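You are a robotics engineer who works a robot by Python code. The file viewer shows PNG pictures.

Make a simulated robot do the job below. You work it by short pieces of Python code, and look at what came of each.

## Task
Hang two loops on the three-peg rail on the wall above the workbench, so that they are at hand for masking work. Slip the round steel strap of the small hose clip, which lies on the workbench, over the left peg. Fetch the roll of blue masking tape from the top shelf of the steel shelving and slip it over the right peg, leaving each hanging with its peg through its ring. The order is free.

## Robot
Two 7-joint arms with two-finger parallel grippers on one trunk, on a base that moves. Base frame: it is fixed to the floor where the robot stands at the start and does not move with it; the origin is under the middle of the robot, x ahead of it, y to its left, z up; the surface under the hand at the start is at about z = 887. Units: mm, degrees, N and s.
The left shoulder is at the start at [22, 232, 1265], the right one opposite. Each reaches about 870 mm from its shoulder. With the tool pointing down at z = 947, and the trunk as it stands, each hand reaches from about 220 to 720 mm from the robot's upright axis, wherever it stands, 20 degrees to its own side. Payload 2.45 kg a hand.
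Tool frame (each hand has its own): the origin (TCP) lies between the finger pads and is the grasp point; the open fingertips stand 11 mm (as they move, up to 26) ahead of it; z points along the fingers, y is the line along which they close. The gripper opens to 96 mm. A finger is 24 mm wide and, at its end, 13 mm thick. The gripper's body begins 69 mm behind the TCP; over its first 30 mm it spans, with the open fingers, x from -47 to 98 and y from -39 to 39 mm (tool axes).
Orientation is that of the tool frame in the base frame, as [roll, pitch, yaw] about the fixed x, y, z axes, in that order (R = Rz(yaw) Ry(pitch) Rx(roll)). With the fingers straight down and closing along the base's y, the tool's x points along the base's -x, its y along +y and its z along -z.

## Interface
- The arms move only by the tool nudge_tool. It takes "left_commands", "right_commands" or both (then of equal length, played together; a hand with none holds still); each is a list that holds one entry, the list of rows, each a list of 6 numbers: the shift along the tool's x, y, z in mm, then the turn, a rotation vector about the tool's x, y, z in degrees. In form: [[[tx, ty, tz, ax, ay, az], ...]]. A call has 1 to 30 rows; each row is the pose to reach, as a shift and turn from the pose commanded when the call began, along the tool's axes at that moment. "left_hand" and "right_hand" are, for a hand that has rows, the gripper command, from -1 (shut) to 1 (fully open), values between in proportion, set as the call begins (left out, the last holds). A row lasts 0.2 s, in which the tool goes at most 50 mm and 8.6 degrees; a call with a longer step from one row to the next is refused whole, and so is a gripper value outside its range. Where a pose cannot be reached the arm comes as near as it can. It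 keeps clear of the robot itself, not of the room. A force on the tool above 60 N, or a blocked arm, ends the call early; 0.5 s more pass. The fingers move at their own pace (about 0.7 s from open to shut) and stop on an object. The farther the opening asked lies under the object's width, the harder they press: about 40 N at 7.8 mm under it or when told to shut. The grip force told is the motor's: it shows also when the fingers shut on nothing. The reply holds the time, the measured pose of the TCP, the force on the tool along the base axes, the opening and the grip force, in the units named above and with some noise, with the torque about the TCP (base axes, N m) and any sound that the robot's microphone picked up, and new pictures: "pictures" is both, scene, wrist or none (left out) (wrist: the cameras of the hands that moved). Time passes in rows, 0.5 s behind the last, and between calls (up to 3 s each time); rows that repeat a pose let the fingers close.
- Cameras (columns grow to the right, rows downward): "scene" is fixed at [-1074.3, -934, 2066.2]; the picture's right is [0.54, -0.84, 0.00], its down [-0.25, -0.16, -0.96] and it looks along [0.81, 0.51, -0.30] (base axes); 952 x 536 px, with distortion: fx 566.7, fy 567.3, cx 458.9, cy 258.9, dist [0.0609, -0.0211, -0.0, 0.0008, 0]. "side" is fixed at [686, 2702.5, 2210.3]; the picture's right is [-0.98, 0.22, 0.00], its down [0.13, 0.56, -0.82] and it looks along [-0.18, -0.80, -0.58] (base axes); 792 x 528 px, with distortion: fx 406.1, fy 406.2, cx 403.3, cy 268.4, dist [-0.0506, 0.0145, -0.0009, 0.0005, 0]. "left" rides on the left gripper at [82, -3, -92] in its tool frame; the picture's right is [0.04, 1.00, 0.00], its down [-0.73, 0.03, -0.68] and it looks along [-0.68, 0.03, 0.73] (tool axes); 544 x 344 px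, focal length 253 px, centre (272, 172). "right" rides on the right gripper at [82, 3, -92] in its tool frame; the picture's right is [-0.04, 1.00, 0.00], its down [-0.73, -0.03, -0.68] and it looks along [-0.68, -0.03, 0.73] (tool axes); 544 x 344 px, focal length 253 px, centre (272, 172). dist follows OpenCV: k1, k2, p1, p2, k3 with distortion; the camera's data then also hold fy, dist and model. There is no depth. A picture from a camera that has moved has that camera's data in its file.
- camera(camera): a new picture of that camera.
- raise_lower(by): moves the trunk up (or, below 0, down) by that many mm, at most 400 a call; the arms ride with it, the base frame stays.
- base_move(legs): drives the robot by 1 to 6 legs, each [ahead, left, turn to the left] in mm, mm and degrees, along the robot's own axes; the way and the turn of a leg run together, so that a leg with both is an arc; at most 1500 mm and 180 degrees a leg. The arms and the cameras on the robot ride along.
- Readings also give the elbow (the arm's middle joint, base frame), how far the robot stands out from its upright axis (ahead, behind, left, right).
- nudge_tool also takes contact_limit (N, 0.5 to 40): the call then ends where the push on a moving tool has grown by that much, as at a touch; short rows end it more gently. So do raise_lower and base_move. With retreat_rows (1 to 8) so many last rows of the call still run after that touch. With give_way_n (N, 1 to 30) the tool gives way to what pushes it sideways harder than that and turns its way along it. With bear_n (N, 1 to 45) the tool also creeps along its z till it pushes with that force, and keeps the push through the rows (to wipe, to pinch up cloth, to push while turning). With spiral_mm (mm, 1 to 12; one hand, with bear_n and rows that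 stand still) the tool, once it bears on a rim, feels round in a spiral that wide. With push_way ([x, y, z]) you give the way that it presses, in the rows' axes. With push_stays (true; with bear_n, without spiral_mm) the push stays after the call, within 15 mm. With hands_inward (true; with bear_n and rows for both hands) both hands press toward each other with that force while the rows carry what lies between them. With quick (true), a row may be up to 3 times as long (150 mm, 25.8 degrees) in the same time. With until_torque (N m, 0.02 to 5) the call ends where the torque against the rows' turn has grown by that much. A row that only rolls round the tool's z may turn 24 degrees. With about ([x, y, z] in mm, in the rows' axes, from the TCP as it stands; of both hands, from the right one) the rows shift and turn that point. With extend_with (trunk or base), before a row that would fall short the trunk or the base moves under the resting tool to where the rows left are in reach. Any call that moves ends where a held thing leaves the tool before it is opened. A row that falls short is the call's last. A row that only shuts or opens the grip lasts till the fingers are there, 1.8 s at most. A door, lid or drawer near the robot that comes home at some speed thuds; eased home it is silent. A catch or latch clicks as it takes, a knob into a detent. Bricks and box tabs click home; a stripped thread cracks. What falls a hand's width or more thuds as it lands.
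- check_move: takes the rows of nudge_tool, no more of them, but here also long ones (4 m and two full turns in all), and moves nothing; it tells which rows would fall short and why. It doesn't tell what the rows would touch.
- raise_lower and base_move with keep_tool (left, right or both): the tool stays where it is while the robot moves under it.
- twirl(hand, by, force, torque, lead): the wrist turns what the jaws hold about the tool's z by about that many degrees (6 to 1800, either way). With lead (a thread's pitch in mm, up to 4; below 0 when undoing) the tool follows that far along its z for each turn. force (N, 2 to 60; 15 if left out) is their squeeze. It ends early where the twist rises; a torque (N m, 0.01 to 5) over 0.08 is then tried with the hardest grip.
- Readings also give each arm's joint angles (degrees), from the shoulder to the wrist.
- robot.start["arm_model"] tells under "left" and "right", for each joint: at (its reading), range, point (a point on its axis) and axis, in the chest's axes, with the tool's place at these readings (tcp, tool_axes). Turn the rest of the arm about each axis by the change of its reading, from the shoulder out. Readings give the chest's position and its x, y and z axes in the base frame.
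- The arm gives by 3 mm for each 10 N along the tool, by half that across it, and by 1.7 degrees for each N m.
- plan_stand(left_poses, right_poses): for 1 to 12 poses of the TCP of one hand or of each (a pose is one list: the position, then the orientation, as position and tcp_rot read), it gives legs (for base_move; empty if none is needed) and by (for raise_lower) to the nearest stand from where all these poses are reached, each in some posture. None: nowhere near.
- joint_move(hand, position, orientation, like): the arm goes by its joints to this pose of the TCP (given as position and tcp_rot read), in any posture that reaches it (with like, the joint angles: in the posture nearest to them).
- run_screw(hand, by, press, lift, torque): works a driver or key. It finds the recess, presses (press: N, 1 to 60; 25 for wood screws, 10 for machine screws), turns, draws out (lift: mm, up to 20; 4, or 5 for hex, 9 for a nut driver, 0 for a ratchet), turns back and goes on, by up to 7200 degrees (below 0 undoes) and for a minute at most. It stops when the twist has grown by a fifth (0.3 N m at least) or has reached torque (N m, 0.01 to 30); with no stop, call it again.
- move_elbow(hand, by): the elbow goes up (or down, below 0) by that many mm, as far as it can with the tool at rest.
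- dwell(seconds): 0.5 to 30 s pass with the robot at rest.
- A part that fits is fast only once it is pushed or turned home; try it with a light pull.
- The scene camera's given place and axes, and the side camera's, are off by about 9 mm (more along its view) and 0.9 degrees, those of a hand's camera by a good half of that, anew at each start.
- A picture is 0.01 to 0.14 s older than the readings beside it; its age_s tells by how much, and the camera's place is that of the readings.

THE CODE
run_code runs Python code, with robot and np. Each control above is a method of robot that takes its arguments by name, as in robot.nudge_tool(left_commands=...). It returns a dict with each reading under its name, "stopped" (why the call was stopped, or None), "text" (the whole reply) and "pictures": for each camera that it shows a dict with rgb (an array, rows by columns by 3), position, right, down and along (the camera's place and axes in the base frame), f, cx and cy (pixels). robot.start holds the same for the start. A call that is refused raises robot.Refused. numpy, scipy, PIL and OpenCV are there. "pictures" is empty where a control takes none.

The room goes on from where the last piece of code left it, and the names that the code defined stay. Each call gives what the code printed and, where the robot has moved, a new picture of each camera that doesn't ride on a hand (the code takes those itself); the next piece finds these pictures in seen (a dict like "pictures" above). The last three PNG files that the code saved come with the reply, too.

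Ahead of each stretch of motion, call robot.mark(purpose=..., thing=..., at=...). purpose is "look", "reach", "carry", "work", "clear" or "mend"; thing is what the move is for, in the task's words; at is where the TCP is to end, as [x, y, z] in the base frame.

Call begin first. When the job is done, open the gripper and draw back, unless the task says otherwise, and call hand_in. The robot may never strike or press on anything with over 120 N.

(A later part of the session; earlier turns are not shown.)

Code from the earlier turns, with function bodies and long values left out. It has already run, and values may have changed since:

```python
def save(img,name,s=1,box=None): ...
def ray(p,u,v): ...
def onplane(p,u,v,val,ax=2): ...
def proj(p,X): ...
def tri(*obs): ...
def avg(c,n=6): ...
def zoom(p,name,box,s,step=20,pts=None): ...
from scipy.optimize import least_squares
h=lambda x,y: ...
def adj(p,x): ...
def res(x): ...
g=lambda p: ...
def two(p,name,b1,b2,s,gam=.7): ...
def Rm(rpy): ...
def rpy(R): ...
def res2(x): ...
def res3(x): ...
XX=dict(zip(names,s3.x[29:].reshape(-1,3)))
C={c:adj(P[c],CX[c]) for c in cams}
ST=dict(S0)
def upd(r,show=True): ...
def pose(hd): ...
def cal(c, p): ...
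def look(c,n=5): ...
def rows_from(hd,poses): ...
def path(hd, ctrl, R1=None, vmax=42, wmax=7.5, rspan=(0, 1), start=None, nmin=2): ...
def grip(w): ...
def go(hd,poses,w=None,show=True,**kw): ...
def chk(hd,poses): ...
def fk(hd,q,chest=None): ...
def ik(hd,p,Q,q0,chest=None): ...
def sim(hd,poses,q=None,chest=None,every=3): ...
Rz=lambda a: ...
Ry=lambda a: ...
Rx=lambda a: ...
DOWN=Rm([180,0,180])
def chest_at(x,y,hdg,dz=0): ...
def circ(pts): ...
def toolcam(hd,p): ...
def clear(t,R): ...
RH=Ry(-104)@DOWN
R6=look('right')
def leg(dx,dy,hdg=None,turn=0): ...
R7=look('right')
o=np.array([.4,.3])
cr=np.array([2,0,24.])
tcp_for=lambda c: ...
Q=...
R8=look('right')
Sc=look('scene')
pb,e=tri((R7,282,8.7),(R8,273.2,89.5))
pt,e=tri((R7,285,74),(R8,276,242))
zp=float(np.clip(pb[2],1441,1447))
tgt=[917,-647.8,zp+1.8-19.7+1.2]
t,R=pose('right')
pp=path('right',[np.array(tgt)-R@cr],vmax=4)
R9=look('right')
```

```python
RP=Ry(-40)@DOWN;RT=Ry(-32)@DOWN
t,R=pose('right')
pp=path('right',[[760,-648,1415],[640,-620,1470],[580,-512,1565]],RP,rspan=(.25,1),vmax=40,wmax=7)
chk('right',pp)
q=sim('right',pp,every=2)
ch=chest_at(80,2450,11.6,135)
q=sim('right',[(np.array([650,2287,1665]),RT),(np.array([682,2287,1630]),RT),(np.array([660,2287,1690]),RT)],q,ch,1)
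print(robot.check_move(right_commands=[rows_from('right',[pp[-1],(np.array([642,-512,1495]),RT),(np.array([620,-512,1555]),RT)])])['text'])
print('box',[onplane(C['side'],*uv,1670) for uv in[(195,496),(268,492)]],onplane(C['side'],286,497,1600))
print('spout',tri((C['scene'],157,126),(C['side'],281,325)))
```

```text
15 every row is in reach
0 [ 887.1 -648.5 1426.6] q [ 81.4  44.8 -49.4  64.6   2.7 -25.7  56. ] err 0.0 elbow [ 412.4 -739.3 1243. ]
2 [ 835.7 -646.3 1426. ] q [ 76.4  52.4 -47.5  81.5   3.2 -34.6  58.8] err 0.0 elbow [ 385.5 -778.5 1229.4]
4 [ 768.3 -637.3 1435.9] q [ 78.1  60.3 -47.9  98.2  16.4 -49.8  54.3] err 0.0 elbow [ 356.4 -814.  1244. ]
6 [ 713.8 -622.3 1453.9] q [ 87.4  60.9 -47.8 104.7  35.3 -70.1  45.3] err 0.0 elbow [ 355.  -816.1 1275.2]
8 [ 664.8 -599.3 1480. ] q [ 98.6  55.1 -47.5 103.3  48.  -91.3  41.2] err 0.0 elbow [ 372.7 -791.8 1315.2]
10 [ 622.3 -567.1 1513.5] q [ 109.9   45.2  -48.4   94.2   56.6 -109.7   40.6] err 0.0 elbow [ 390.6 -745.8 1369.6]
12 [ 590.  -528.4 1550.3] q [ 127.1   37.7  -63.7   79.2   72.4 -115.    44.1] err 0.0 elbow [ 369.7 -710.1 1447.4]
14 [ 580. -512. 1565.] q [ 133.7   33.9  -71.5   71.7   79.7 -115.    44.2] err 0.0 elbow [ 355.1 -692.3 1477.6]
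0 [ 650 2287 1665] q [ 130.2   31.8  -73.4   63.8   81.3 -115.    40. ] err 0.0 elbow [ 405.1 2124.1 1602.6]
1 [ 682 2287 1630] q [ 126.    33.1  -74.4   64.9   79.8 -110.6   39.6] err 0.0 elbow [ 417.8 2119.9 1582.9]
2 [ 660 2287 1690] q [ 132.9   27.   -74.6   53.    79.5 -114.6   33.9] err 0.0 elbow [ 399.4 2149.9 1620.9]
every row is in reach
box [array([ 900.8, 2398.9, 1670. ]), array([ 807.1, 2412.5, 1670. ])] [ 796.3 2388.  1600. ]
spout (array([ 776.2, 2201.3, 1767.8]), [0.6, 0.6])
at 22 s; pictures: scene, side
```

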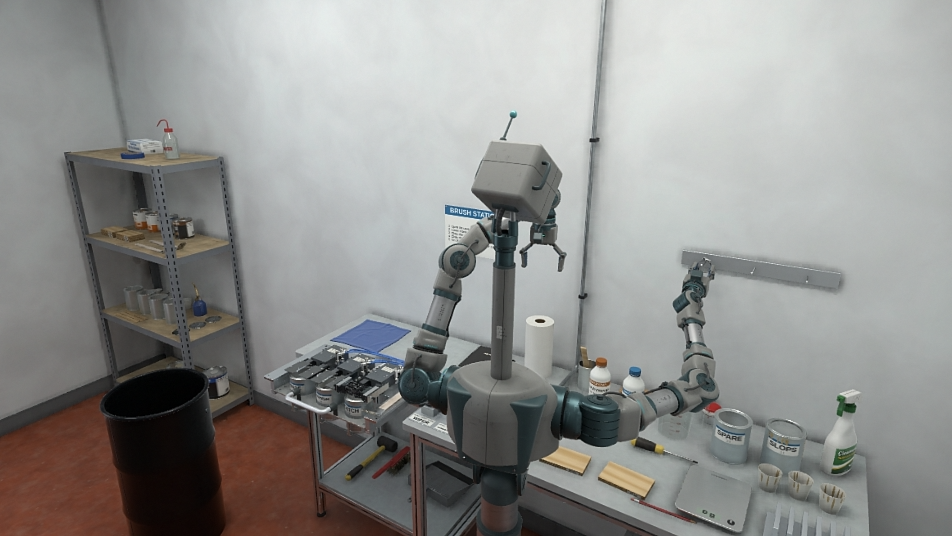

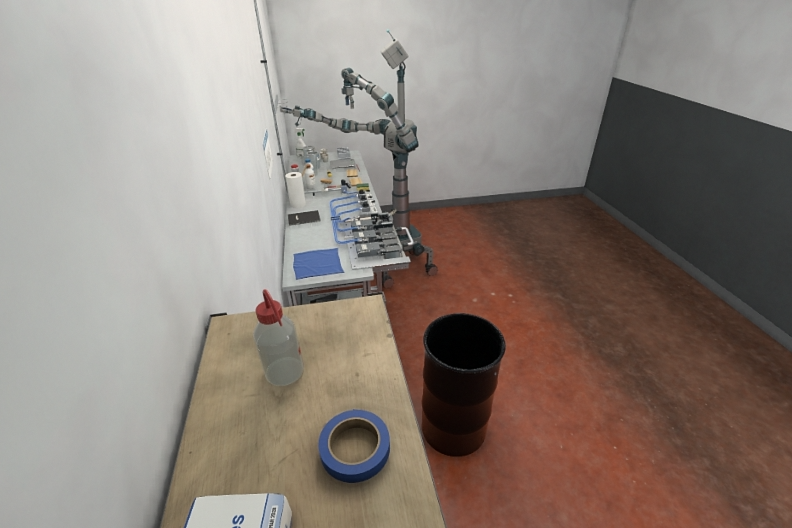

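```python
robot.mark(purpose='clear',thing='small hose clip',at=[580,-512,1555])
r=upd(robot.nudge_tool(right_commands=[[[0,0,0,0,0,0]]*2],right_hand=grip(70)))
R10=look('right',2)
zoom(R10,'a.png',(150,60,410,280),4)
```

```text
t: 22.8
left_position: [416.9, -281.8, 1515.1]
left_tcp_rot: [179.8, -0.1, -168.0]
left_contact_force: [0.2, 0.1, -0.6]
left_mean force: [-0.23, -0.14, -0.07]
left_wrist_torque: [-0.02, 0.01, 0.0]
left_gripper_width: 96.0
left_grasp_force: 0.1
left_joint angles: [154.4, -2.2, -118.0, 47.8, 155.5, -115.0, 48.7]
left_elbow: [182.8, -122.7, 1565.9]
right_position: [893.8, -648.6, 1426.9]
right_tcp_rot: [-0.8, 75.9, -0.9]
right_contact_force: [0.8, -0.1, 0.3]
right_mean force: [-0.03, 0.36, -0.32]
right_wrist_torque: [-0.02, 0.0, 0.01]
right_gripper_width: 69.8
right_grasp_force: 0.0
right_joint angles: [82.5, 43.8, -49.9, 63.2, 3.0, -25.6, 55.3]
right_elbow: [411.7, -737.3, 1247.3]
right joints allow a turn about the tool's z of: [320.0, -310.0]
trunk travel left (down, up): [-432.0, 135.0]
robot x, y, heading: [39.7, -349.1, 11.6]
stands out: [807.0, 297.0, 293.0, 535.0]
chest position: [48.5, -352.2, 1264.2]
chest axes: [[0.9784, 0.2061, -0.0143], [-0.2061, 0.9785, 0.0026], [0.0145, 0.0004, 0.9999]]
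at 23 s; pictures: scene, side, a.png
```

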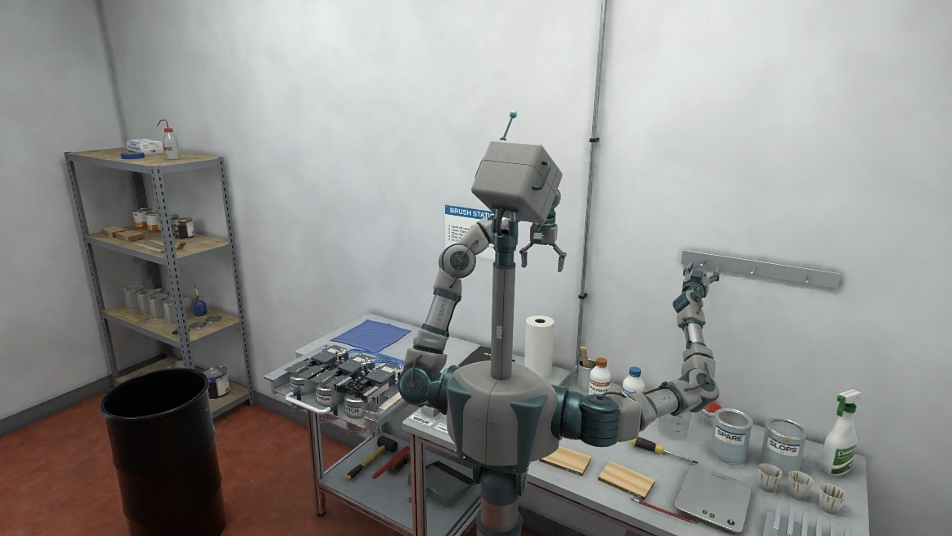

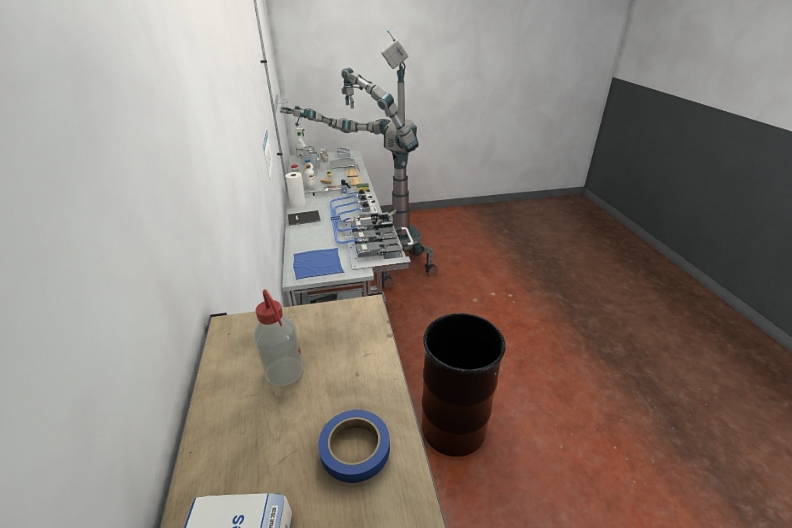

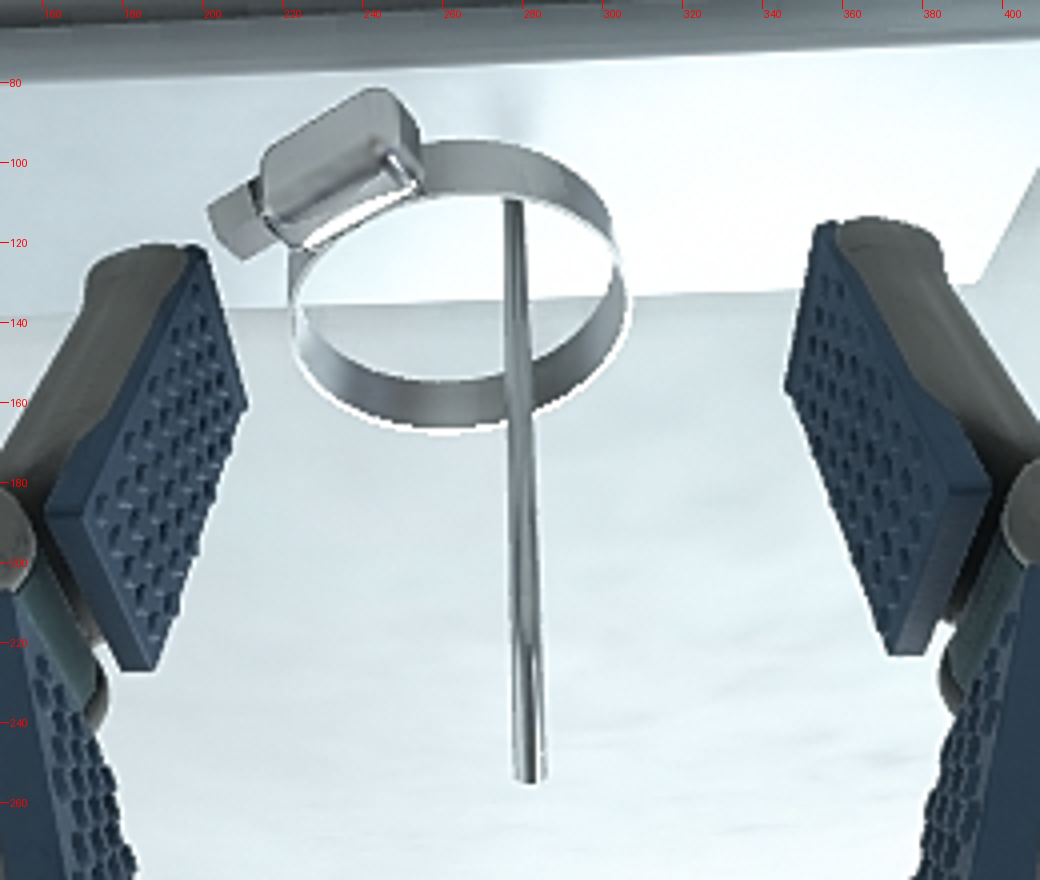

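```python
RP=Ry(-45)@DOWN;RT=Ry(-35)@DOWN
pp=path('right',[[760,-648,1415],[640,-620,1470],[580,-512,1555]],RP,rspan=(.25,1),vmax=40,wmax=7)
go('right',pp,show=False)
print(ST['stopped'],ST['right_position'])
robot.mark(purpose='reach',thing='roll of blue masking tape',at=[682,2287,1630])
r=upd(robot.raise_lower(by=130))
Sc=look('scene',2)
zoom(Sc,'c.png',(660,235,860,305),6,10)
```

```text
None [578.6, -512.9, 1555.8]
t: 28.6
left_position: [417.3, -282.9, 1645.0]
left_tcp_rot: [179.8, -0.1, -168.0]
left_contact_force: [0.0, -0.3, -0.2]
left_wrist_torque: [-0.01, 0.01, -0.01]
left_gripper_width: 96.0
left_grasp_force: 0.0
left_joint angles: [154.3, -3.3, -120.9, 46.8, 157.6, -114.8, 47.0]
left_elbow: [174.9, -127.6, 1696.6]
right_position: [579.1, -512.7, 1685.4]
right_tcp_rot: [179.9, 44.9, -179.7]
right_contact_force: [0.8, 0.5, 0.3]
right_wrist_torque: [-0.03, 0.01, 0.0]
right_gripper_width: 69.8
right_grasp_force: 0.1
right_joint angles: [127.9, 35.6, -64.3, 79.2, 73.3, -115.6, 46.2]
right_elbow: [364.2, -703.0, 1588.5]
trunk travel left (down, up): [-562.0, 5.0]
robot x, y, heading: [39.6, -349.1, 11.6]
stands out: [527.0, 297.0, 293.0, 493.0]
chest position: [43.5, -352.1, 1393.1]
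chest axes: [[0.9785, 0.2061, -0.0025], [-0.2061, 0.9785, 0.0019], [0.0029, -0.0013, 1.0]]
at 29 s; pictures: scene, side, c.png
```

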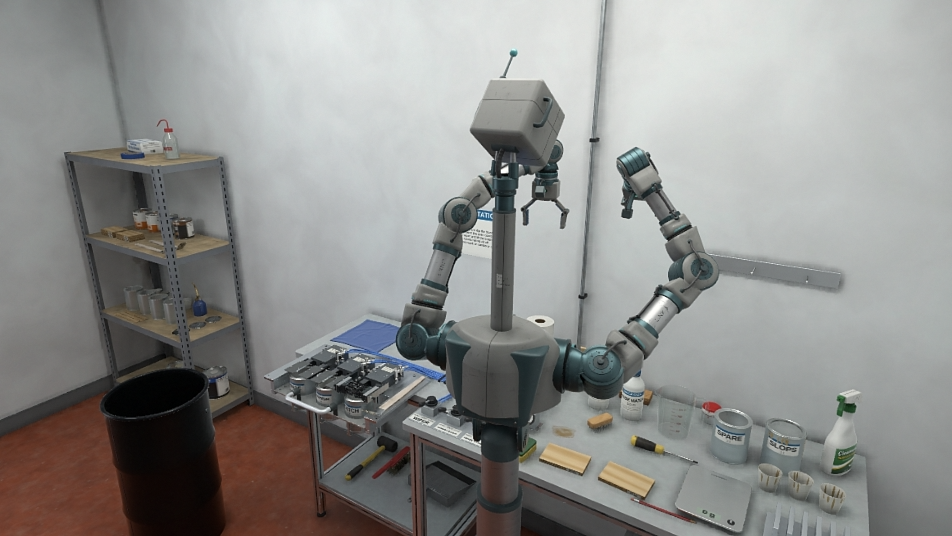

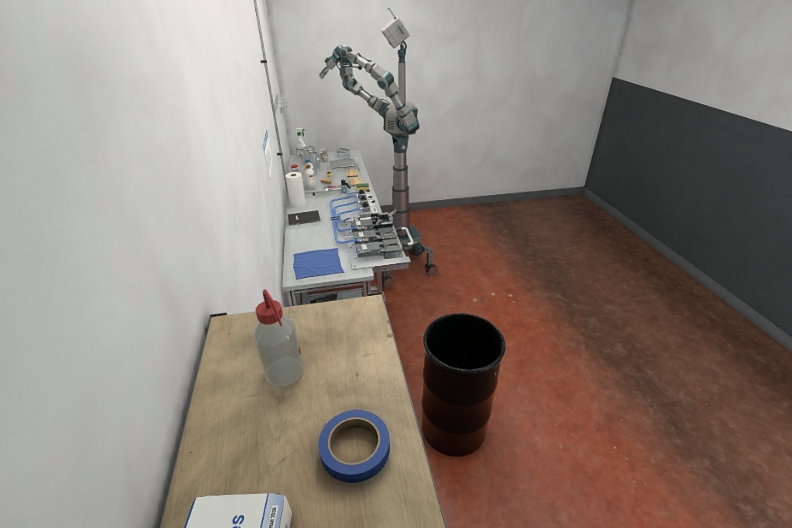

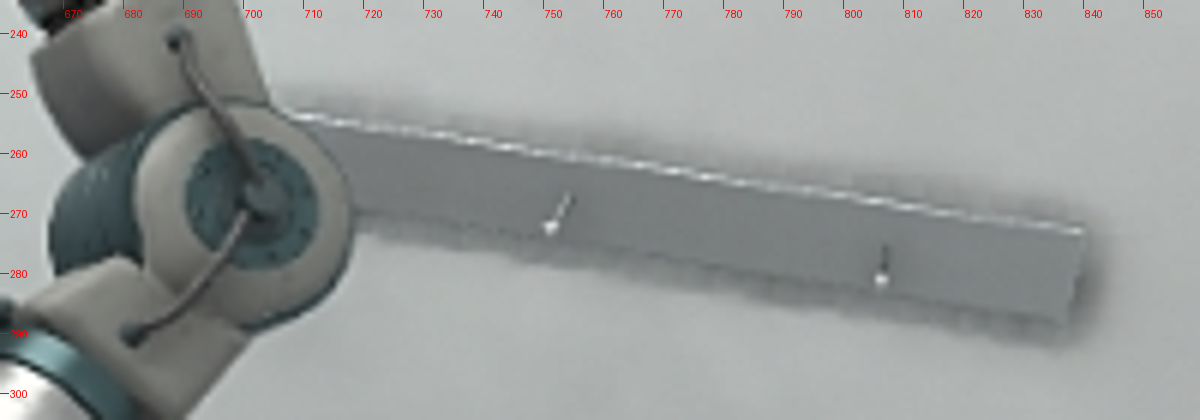

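```python
R11=look('right',2);zoom(R11,'a.png',(0,0,544,344),2)
x,y,hd_=ST['robot x, y, heading']
r=upd(robot.base_move(legs=[leg(-600-x,900-y),leg(0,850)]))
Sc=look('scene',2)
zoom(Sc,'c.png',(660,235,860,305),6,10)
```

```text
t: 41.3
left_position: [-243.8, 1814.9, 1644.1]
left_tcp_rot: [179.8, 0.0, -167.8]
left_contact_force: [-0.9, -0.2, -1.0]
left_wrist_torque: [-0.02, 0.01, 0.0]
left_gripper_width: 96.0
left_grasp_force: 0.1
left_joint angles: [154.2, -3.6, -120.9, 46.4, 157.6, -114.9, 47.1]
left_elbow: [-482.0, 1965.5, 1696.4]
right_position: [-80.5, 1585.5, 1686.3]
right_tcp_rot: [179.8, 44.9, -179.6]
right_contact_force: [1.1, -1.0, 0.0]
right_wrist_torque: [0.02, -0.01, 0.0]
right_gripper_width: 69.8
right_grasp_force: 0.0
right_joint angles: [128.0, 35.6, -64.3, 79.2, 73.3, -115.6, 46.1]
right_elbow: [-294.2, 1394.0, 1587.5]
trunk travel left (down, up): [-562.0, 5.0]
robot x, y, heading: [-622.8, 1746.4, 12.1]
stands out: [527.0, 297.0, 292.0, 494.0]
chest position: [-616.6, 1744.8, 1393.3]
chest axes: [[0.9778, 0.2094, -0.0025], [-0.2094, 0.9778, 0.0025], [0.0029, -0.0019, 1.0]]
at 41 s; pictures: scene, side, a.png, c.png
```

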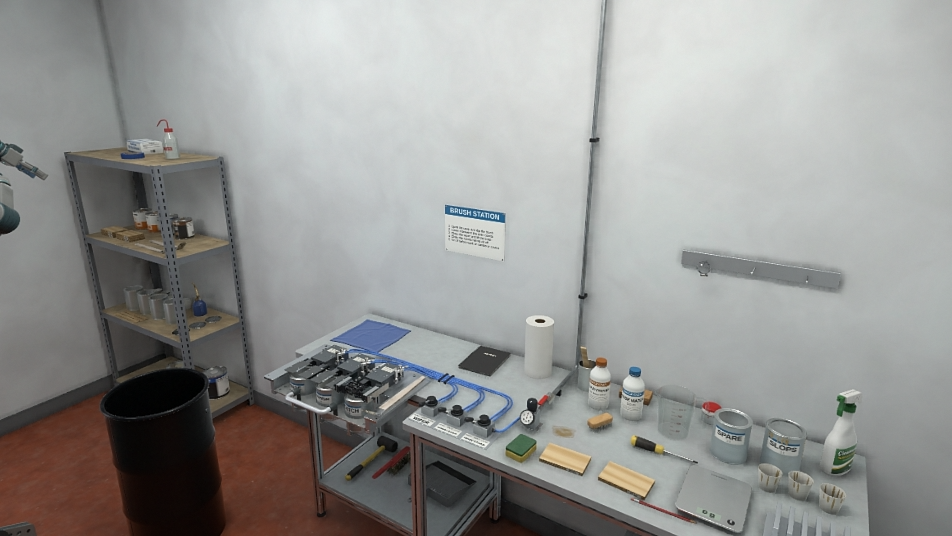

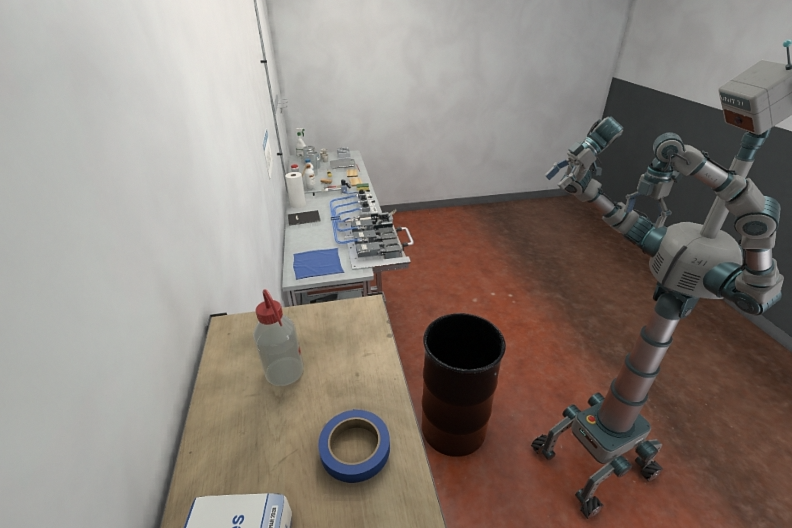

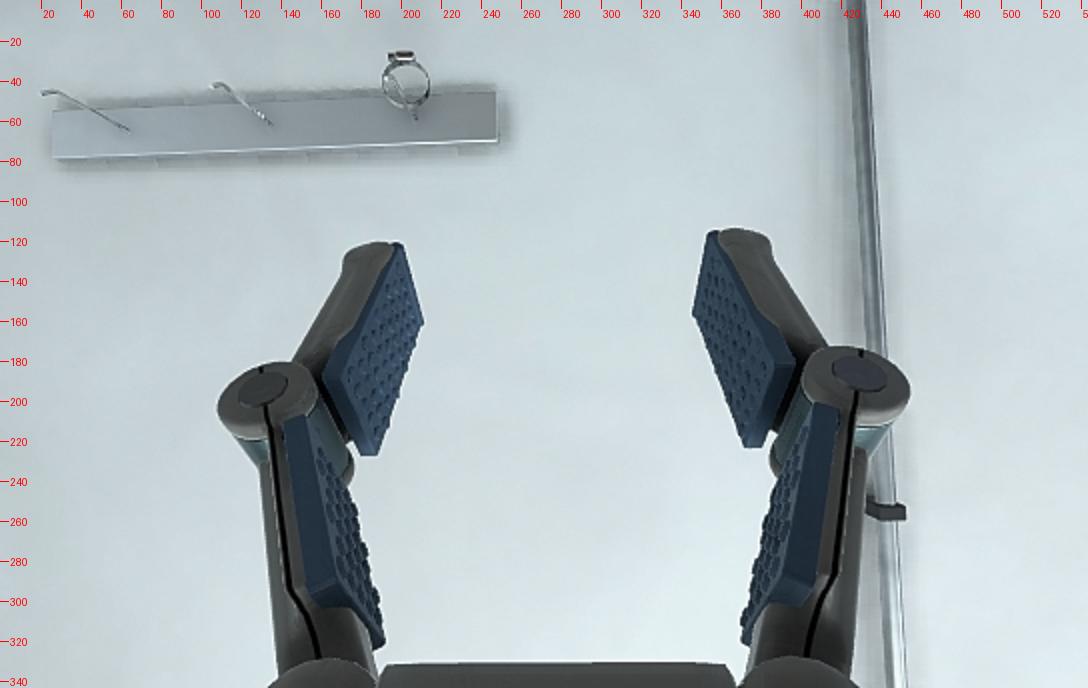

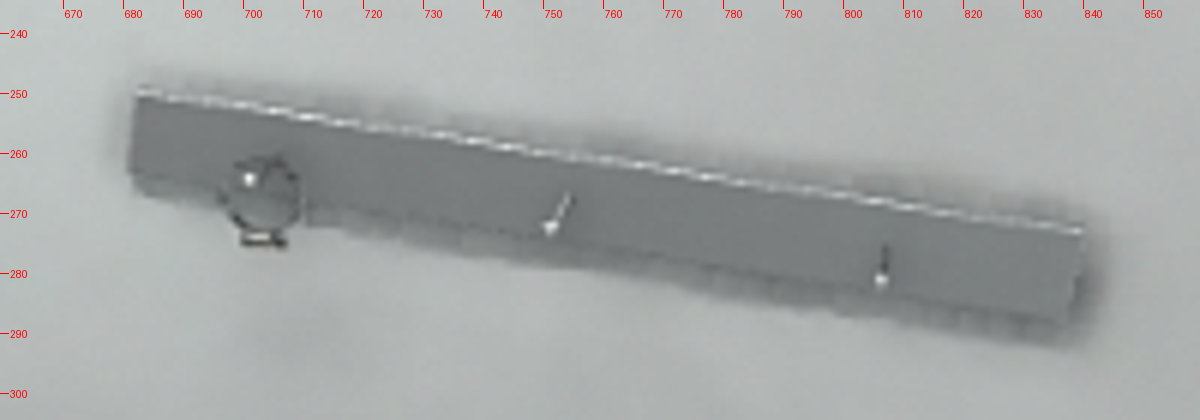

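```python
x,y,hd_=ST['robot x, y, heading']
r=upd(robot.base_move(legs=[leg(72-x,2446-y)]))
R12=look('right');Sd=look('side');L3=look('left')
ring=lambda c,r,z:[[c[0]+r*np.cos(a),c[1]+r*np.sin(a),z] for a in np.arange(0,6.28,.3)]
zoom(R12,'a.png',(0,0,544,344),2,pts=[proj(R12,p) for p in ring(XX['tape'],56,1623)])
zoom(L3,'b.png',(0,0,544,344),2,pts=[proj(L3,p) for p in ring(XX['tape'],56,1623)])
t,R=pose('right')
zoom(Sd,'c.png',(300,330,500,500),6,pts=[proj(Sd,t+R@np.array([sx*11.7,sy*35,20.5])) for sx in(-1,1) for sy in(-1,1)])
```

```text
t: 47.0
left_position: [454.0, 2524.7, 1645.5]
left_tcp_rot: [179.9, -0.1, -167.5]
left_contact_force: [-0.6, 0.0, -0.4]
left_wrist_torque: [-0.03, 0.05, -0.02]
left_gripper_width: 96.0
left_grasp_force: 0.0
left_joint angles: [154.2, -3.3, -120.9, 46.7, 157.6, -114.9, 47.0]
left_elbow: [214.8, 2673.1, 1696.3]
right_position: [619.8, 2296.9, 1686.0]
right_tcp_rot: [179.9, 44.9, -179.1]
right_contact_force: [0.4, 0.6, -1.1]
right_wrist_torque: [-0.01, 0.01, 0.01]
right_gripper_width: 69.8
right_grasp_force: 0.1
right_joint angles: [128.0, 35.4, -64.3, 79.1, 73.2, -115.6, 46.2]
right_elbow: [401.6, 2108.1, 1584.4]
trunk travel left (down, up): [-562.0, 5.0]
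robot x, y, heading: [76.4, 2451.7, 12.3]
stands out: [527.0, 307.0, 293.0, 492.0]
chest position: [83.7, 2450.9, 1392.9]
chest axes: [[0.9764, 0.2161, -0.0028], [-0.2161, 0.9764, 0.0018], [0.0031, -0.0012, 1.0]]
at 47 s; pictures: scene, side, a.png, b.png, c.png
```

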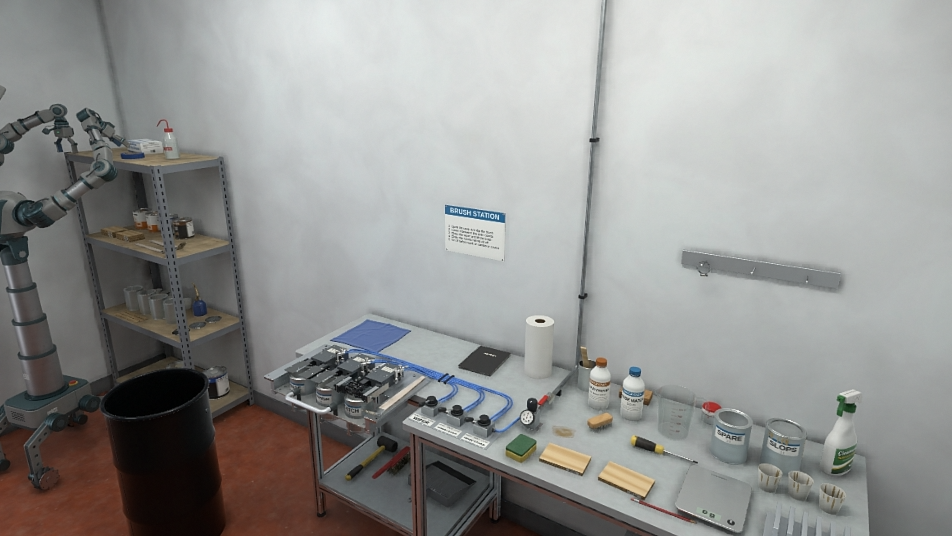

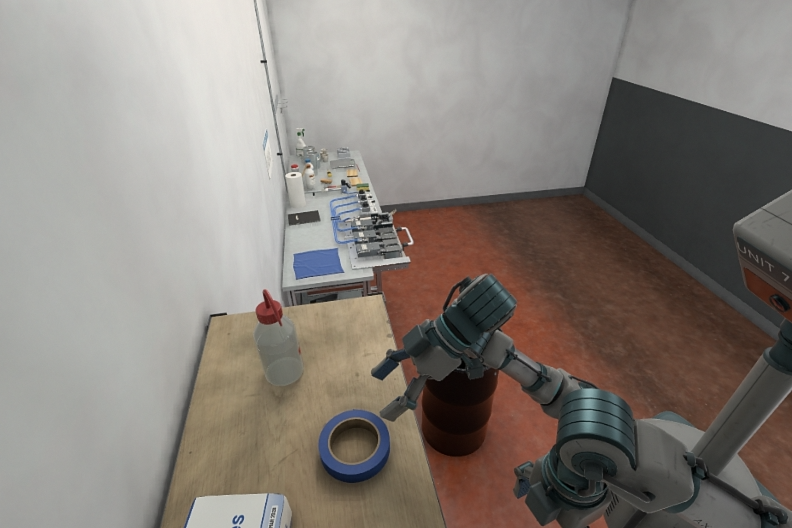

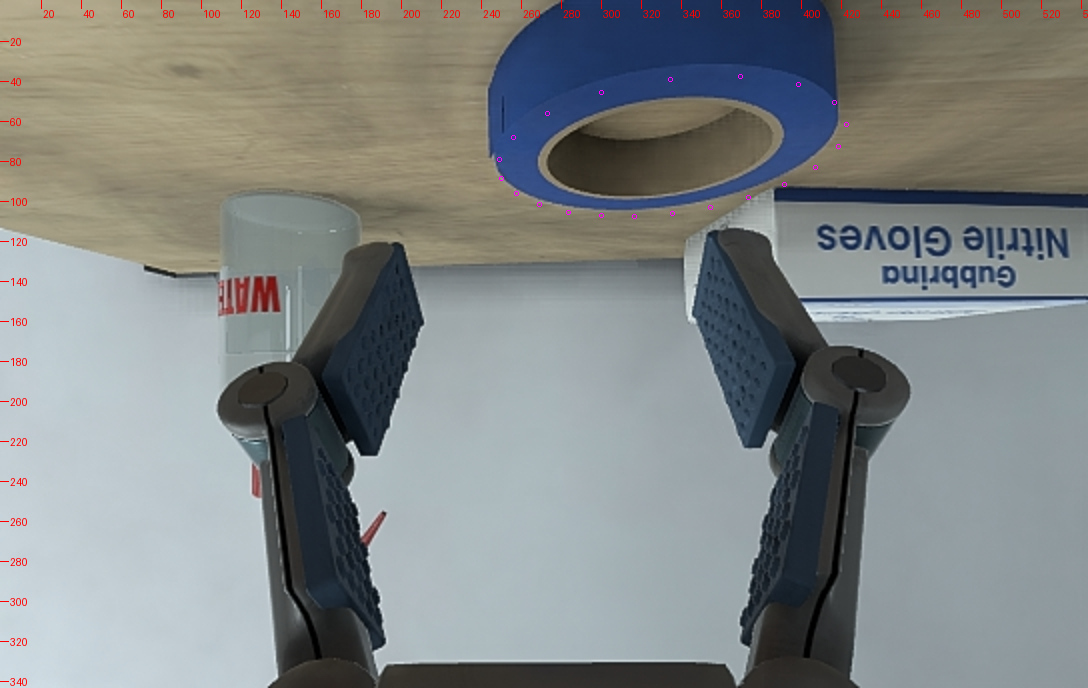

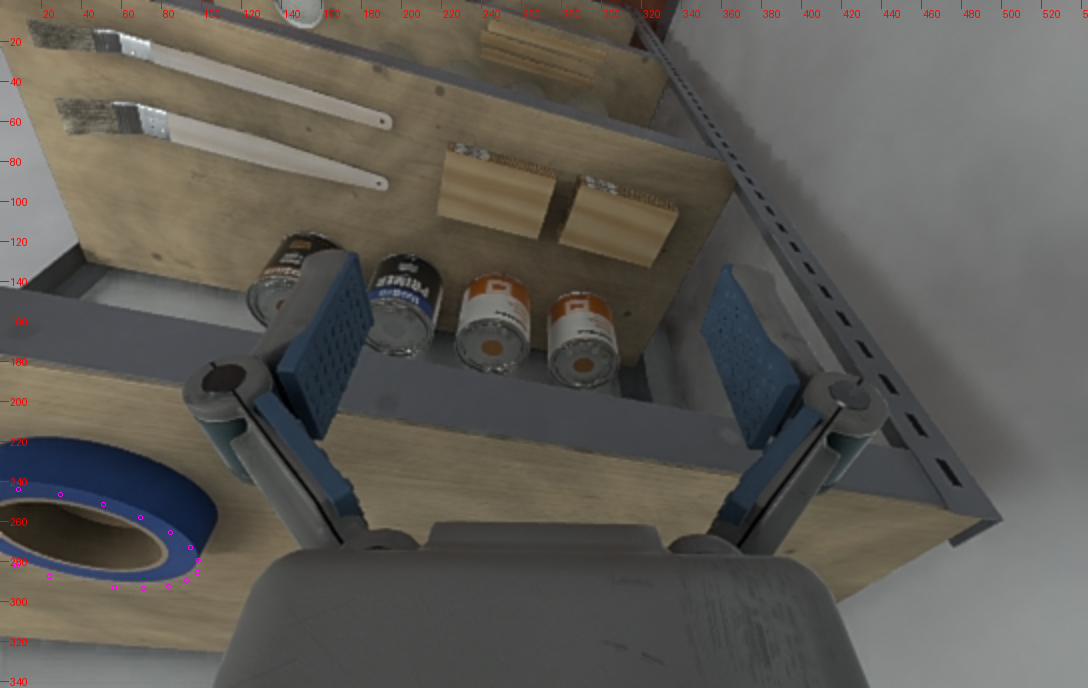

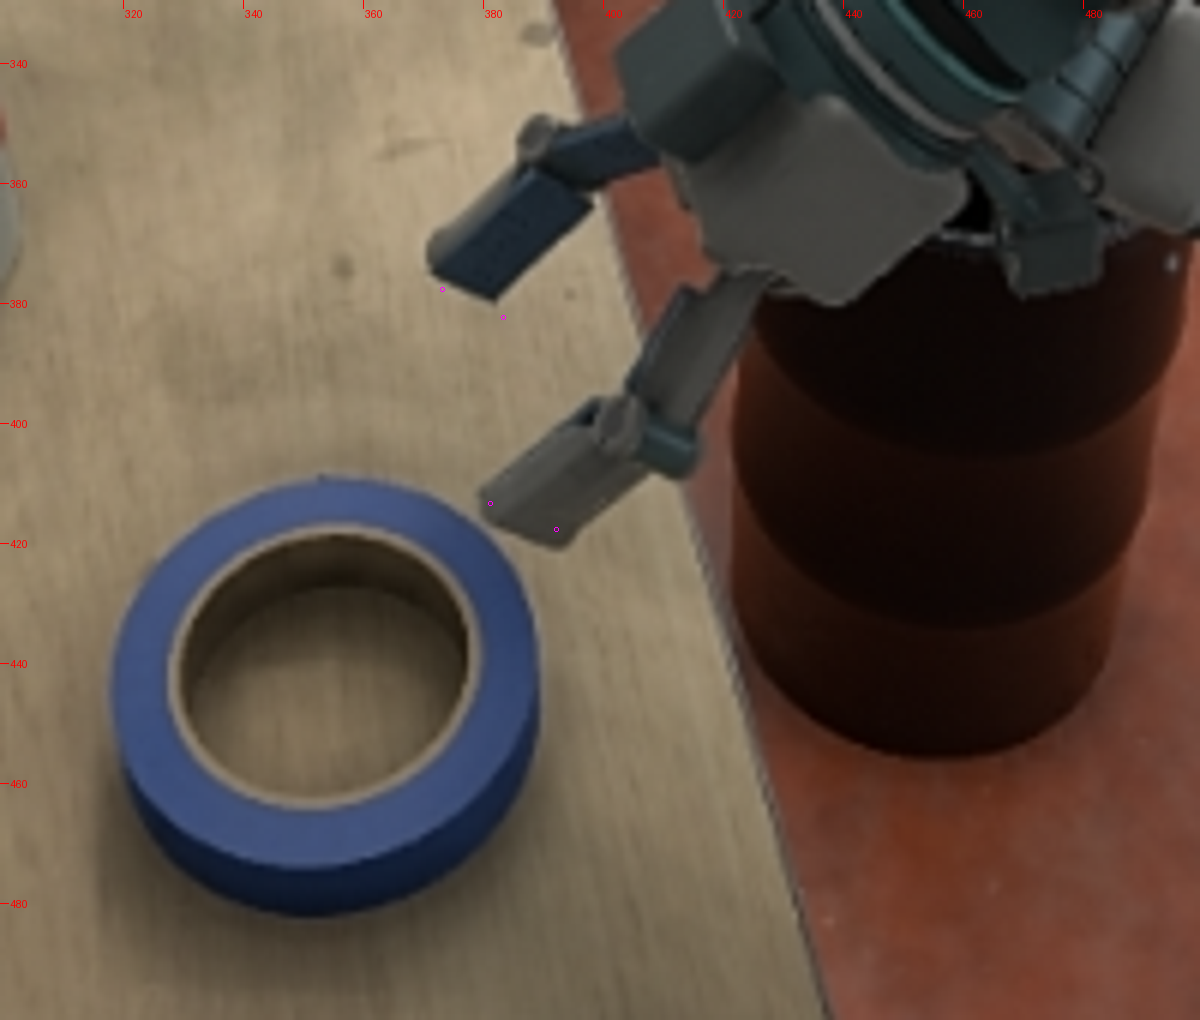

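```python
outR=[h(*p) for p in[(720,64),(640,72),(560,100),(800,77),(837,112),(800,160),(720,194),(620,210),(540,200),(495,165)]]
inR=[h(*p) for p in[(700,96),(620,108),(560,135),(538,163),(570,192),(620,199),(700,188),(760,162),(784,130),(760,103)]]  # outer edge of the card core
sd=lambda x,y:(300+x/8-.5+1.5,390+y/8-.5+2.7)
outS=[sd(*p) for p in[(148,435),(720,400),(450,153),(410,678),(230,245),(640,235),(620,590),(215,600)]]
inS=[sd(*p) for p in[(224,425),(641,385),(450,216),(415,600),(285,278),(590,275),(565,540),(275,545)]]
outL=[h(*p) for p in[(20,482),(120,502),(198,558),(130,581),(40,570)]]
def f(x):
    r=[]
    for p,l,rad,w in[(R12,outR,x[3],1),(R12,inR,x[4],1),(Sd,outS,x[3],1),(Sd,inS,x[4],1),(L3,outL,x[3],.3)]:
        r+=[w*(np.linalg.norm(onplane(p,*uv,x[2])[:2]-x[:2])-rad) for uv in l]
    return r
ft=least_squares(f,[688,2334,1622,56,41]);print(ft.x,ft.fun)
TC=ft.x[:3]
print('bottom',[ (z,round(np.linalg.norm(onplane(R12,*h(645,139),z)[:2]-TC[:2]),1),round(np.linalg.norm(onplane(Sd,*sd(415,744),z)[:2]-TC[:2]),1)) for z in(1592,1594,1596,1598,1600)])
```

```text
[ 687.2 2332.7 1620.2   55.3   40.8] [-0.1 -0.5 -2.1 -0.2 -0.4 -2.6 -2.8  1.8  1.6  0.6  0.2 -1.1 -1.6 -0.
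  1.1  1.2 -1.5 -1.8 -0.1  1.2 -0.7  2.4  0.4  1.8 -0.2 -1.2  1.2  0.3
 -0.9  1.3 -0.3  1.4 -0.  -0.1  1.   0.1  0.3  0.4  0.2 -0.5  1.5]
bottom [(1592, np.float64(47.0), np.float64(55.3)), (1594, np.float64(42.4), np.float64(56.3)), (1596, np.float64(37.9), np.float64(57.3)), (1598, np.float64(33.5), np.float64(58.3)), (1600, np.float64(29.0), np.float64(59.3))]
at 47 s; pictures: none, as the robot has not moved
```

```python
robot.mark(purpose='reach',thing='roll of blue masking tape',at=[679,2288,1627])
pp=path('right',[[660,2288,1684],[674,2288,1659]],RT,vmax=20,wmax=4,rspan=(.1,1))
chk('right',pp+[(np.array([679,2288,1626.5]),RT)])
go('right',pp,w=44)
R13=look('right');Sd=look('side')
zoom(R13,'a.png',(0,0,544,344),2,pts=[proj(R13,p) for p in ring(TC,55.3,1620.2)+ring(TC,40.8,1620.2)])
t,R=pose('right')
zoom(Sd,'c.png',(290,330,460,500),5)
```

```text
6 every row is in reach
t: 49.0
left_position: [453.9, 2524.5, 1645.7]
left_tcp_rot: [179.9, -0.1, -167.5]
left_contact_force: [-0.7, 0.1, 0.1]
left_wrist_torque: [0.0, -0.01, -0.02]
left_gripper_width: 96.0
left_grasp_force: 0.0
left_joint angles: [154.3, -3.3, -120.9, 46.7, 157.6, -114.8, 47.0]
left_elbow: [214.2, 2671.7, 1698.5]
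right_position: [674.1, 2286.9, 1657.3]
right_tcp_rot: [-179.9, 35.2, 179.7]
right_contact_force: [0.4, -0.2, 0.0]
right_wrist_torque: [-0.01, 0.0, 0.0]
right_gripper_width: 43.8
right_grasp_force: 0.0
right_joint angles: [133.5, 32.8, -82.9, 63.2, 84.6, -107.7, 39.6]
right_elbow: [396.0, 2120.9, 1606.2]
right joints allow a turn about the tool's z of: [130.0, -210.0]
trunk travel left (down, up): [-562.0, 5.0]
robot x, y, heading: [76.5, 2451.6, 12.3]
stands out: [578.0, 307.0, 293.0, 467.0]
chest position: [83.8, 2450.8, 1393.0]
chest axes: [[0.9764, 0.216, -0.0028], [-0.216, 0.9764, 0.0018], [0.0031, -0.0012, 1.0]]
at 49 s; pictures: scene, side, a.png, c.png
```

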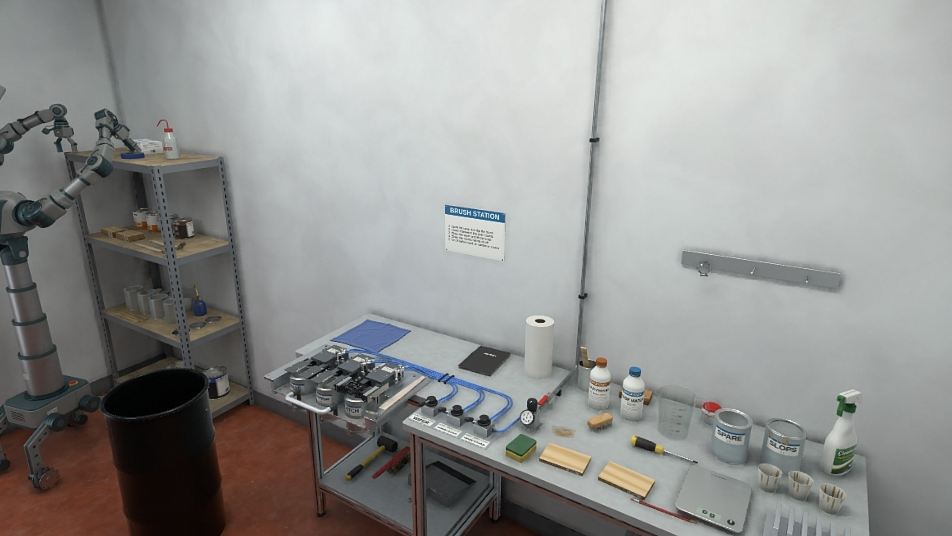

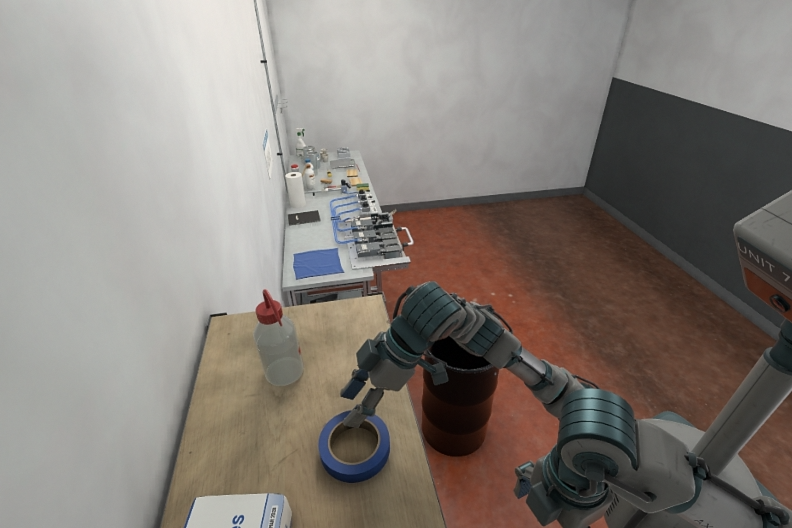

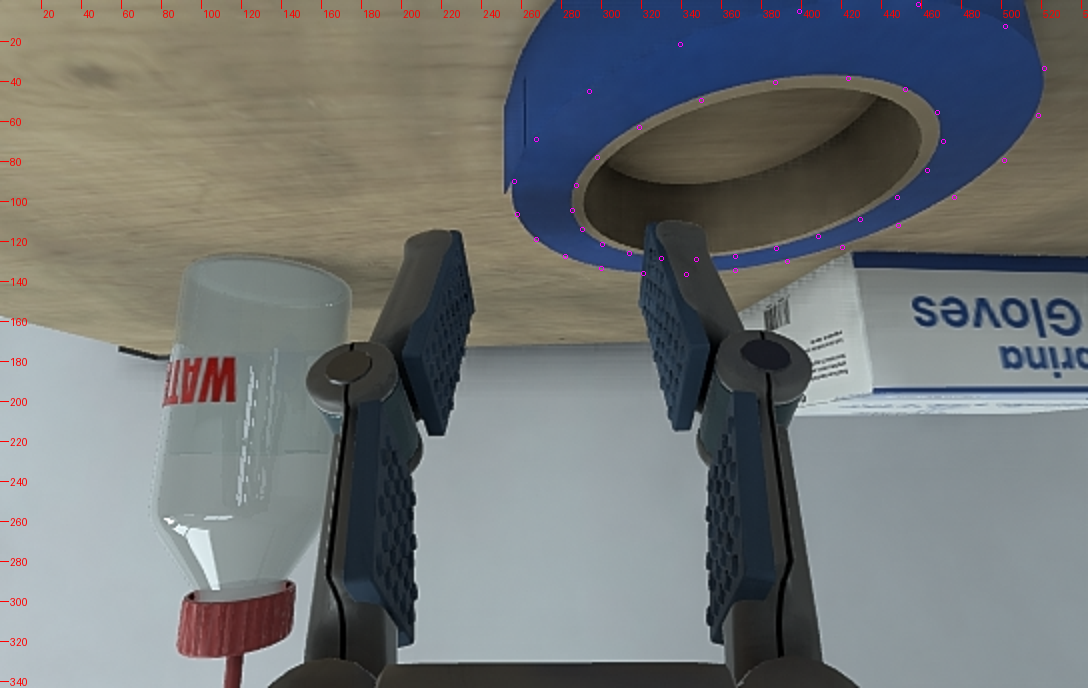

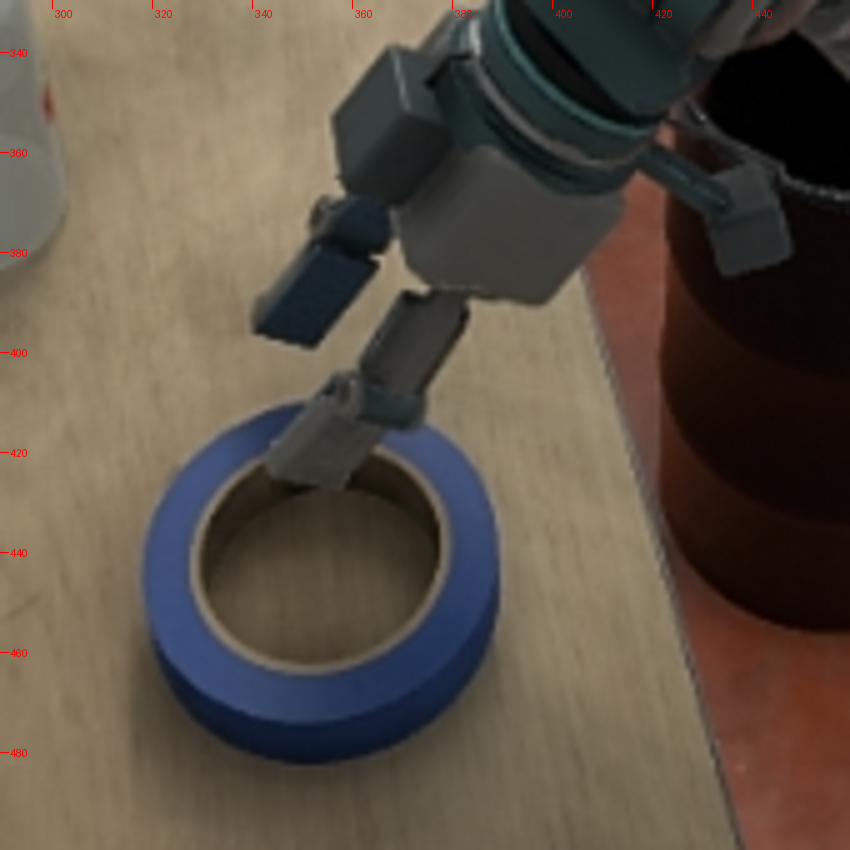

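```python
pp=path('right',[[679,2287.8,1627.3]],RT,vmax=5)
r=go('right',pp,contact_limit=4,show=False)
print(r['stopped'],r['right_position'],r['right_contact_force'])
if not r['stopped']:
    r=upd(robot.nudge_tool(right_commands=[[[0,0,0,0,0,0]]*2],right_hand=grip(12)))
R14=look('right');Sd=look('side')
zoom(R14,'a.png',(0,0,544,344),2,pts=[proj(R14,p) for p in ring(TC,55.3,1620.2)+ring(TC,40.8,1620.2)])
zoom(Sd,'c.png',(290,330,460,500),5)
```

```text
None [677.0, 2287.7, 1629.0] [-0.7, 0.5, 0.3]
t: 52.5
left_position: [453.7, 2524.5, 1645.7]
left_tcp_rot: [179.9, -0.1, -167.5]
left_contact_force: [0.1, -0.3, -0.1]
left_mean force: [-0.05, -0.05, 0.42]
left_wrist_torque: [0.02, 0.0, -0.01]
left_gripper_width: 96.0
left_grasp_force: 0.0
left_joint angles: [154.3, -3.3, -120.9, 46.8, 157.6, -114.8, 47.1]
left_elbow: [212.6, 2675.6, 1696.8]
right_position: [677.1, 2287.6, 1629.3]
right_tcp_rot: [-179.8, 35.0, -179.8]
right_contact_force: [0.2, -1.0, 0.7]
right_mean force: [0.13, -0.18, -0.15]
right_wrist_torque: [-0.04, 0.0, -0.02]
right_gripper_width: 20.5
right_grasp_force: 30.7
right_joint angles: [130.6, 35.9, -82.3, 69.5, 84.4, -106.2, 42.4]
right_elbow: [401.2, 2106.8, 1590.6]
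right joints allow a turn about the tool's z of: [130.0, -210.0]
trunk travel left (down, up): [-562.0, 5.0]
robot x, y, heading: [76.5, 2451.6, 12.3]
stands out: [580.0, 307.0, 293.0, 484.0]
chest position: [83.8, 2450.7, 1393.0]
chest axes: [[0.9764, 0.216, -0.0027], [-0.216, 0.9764, 0.0019], [0.0031, -0.0013, 1.0]]
at 53 s; pictures: scene, side, a.png, c.png
```

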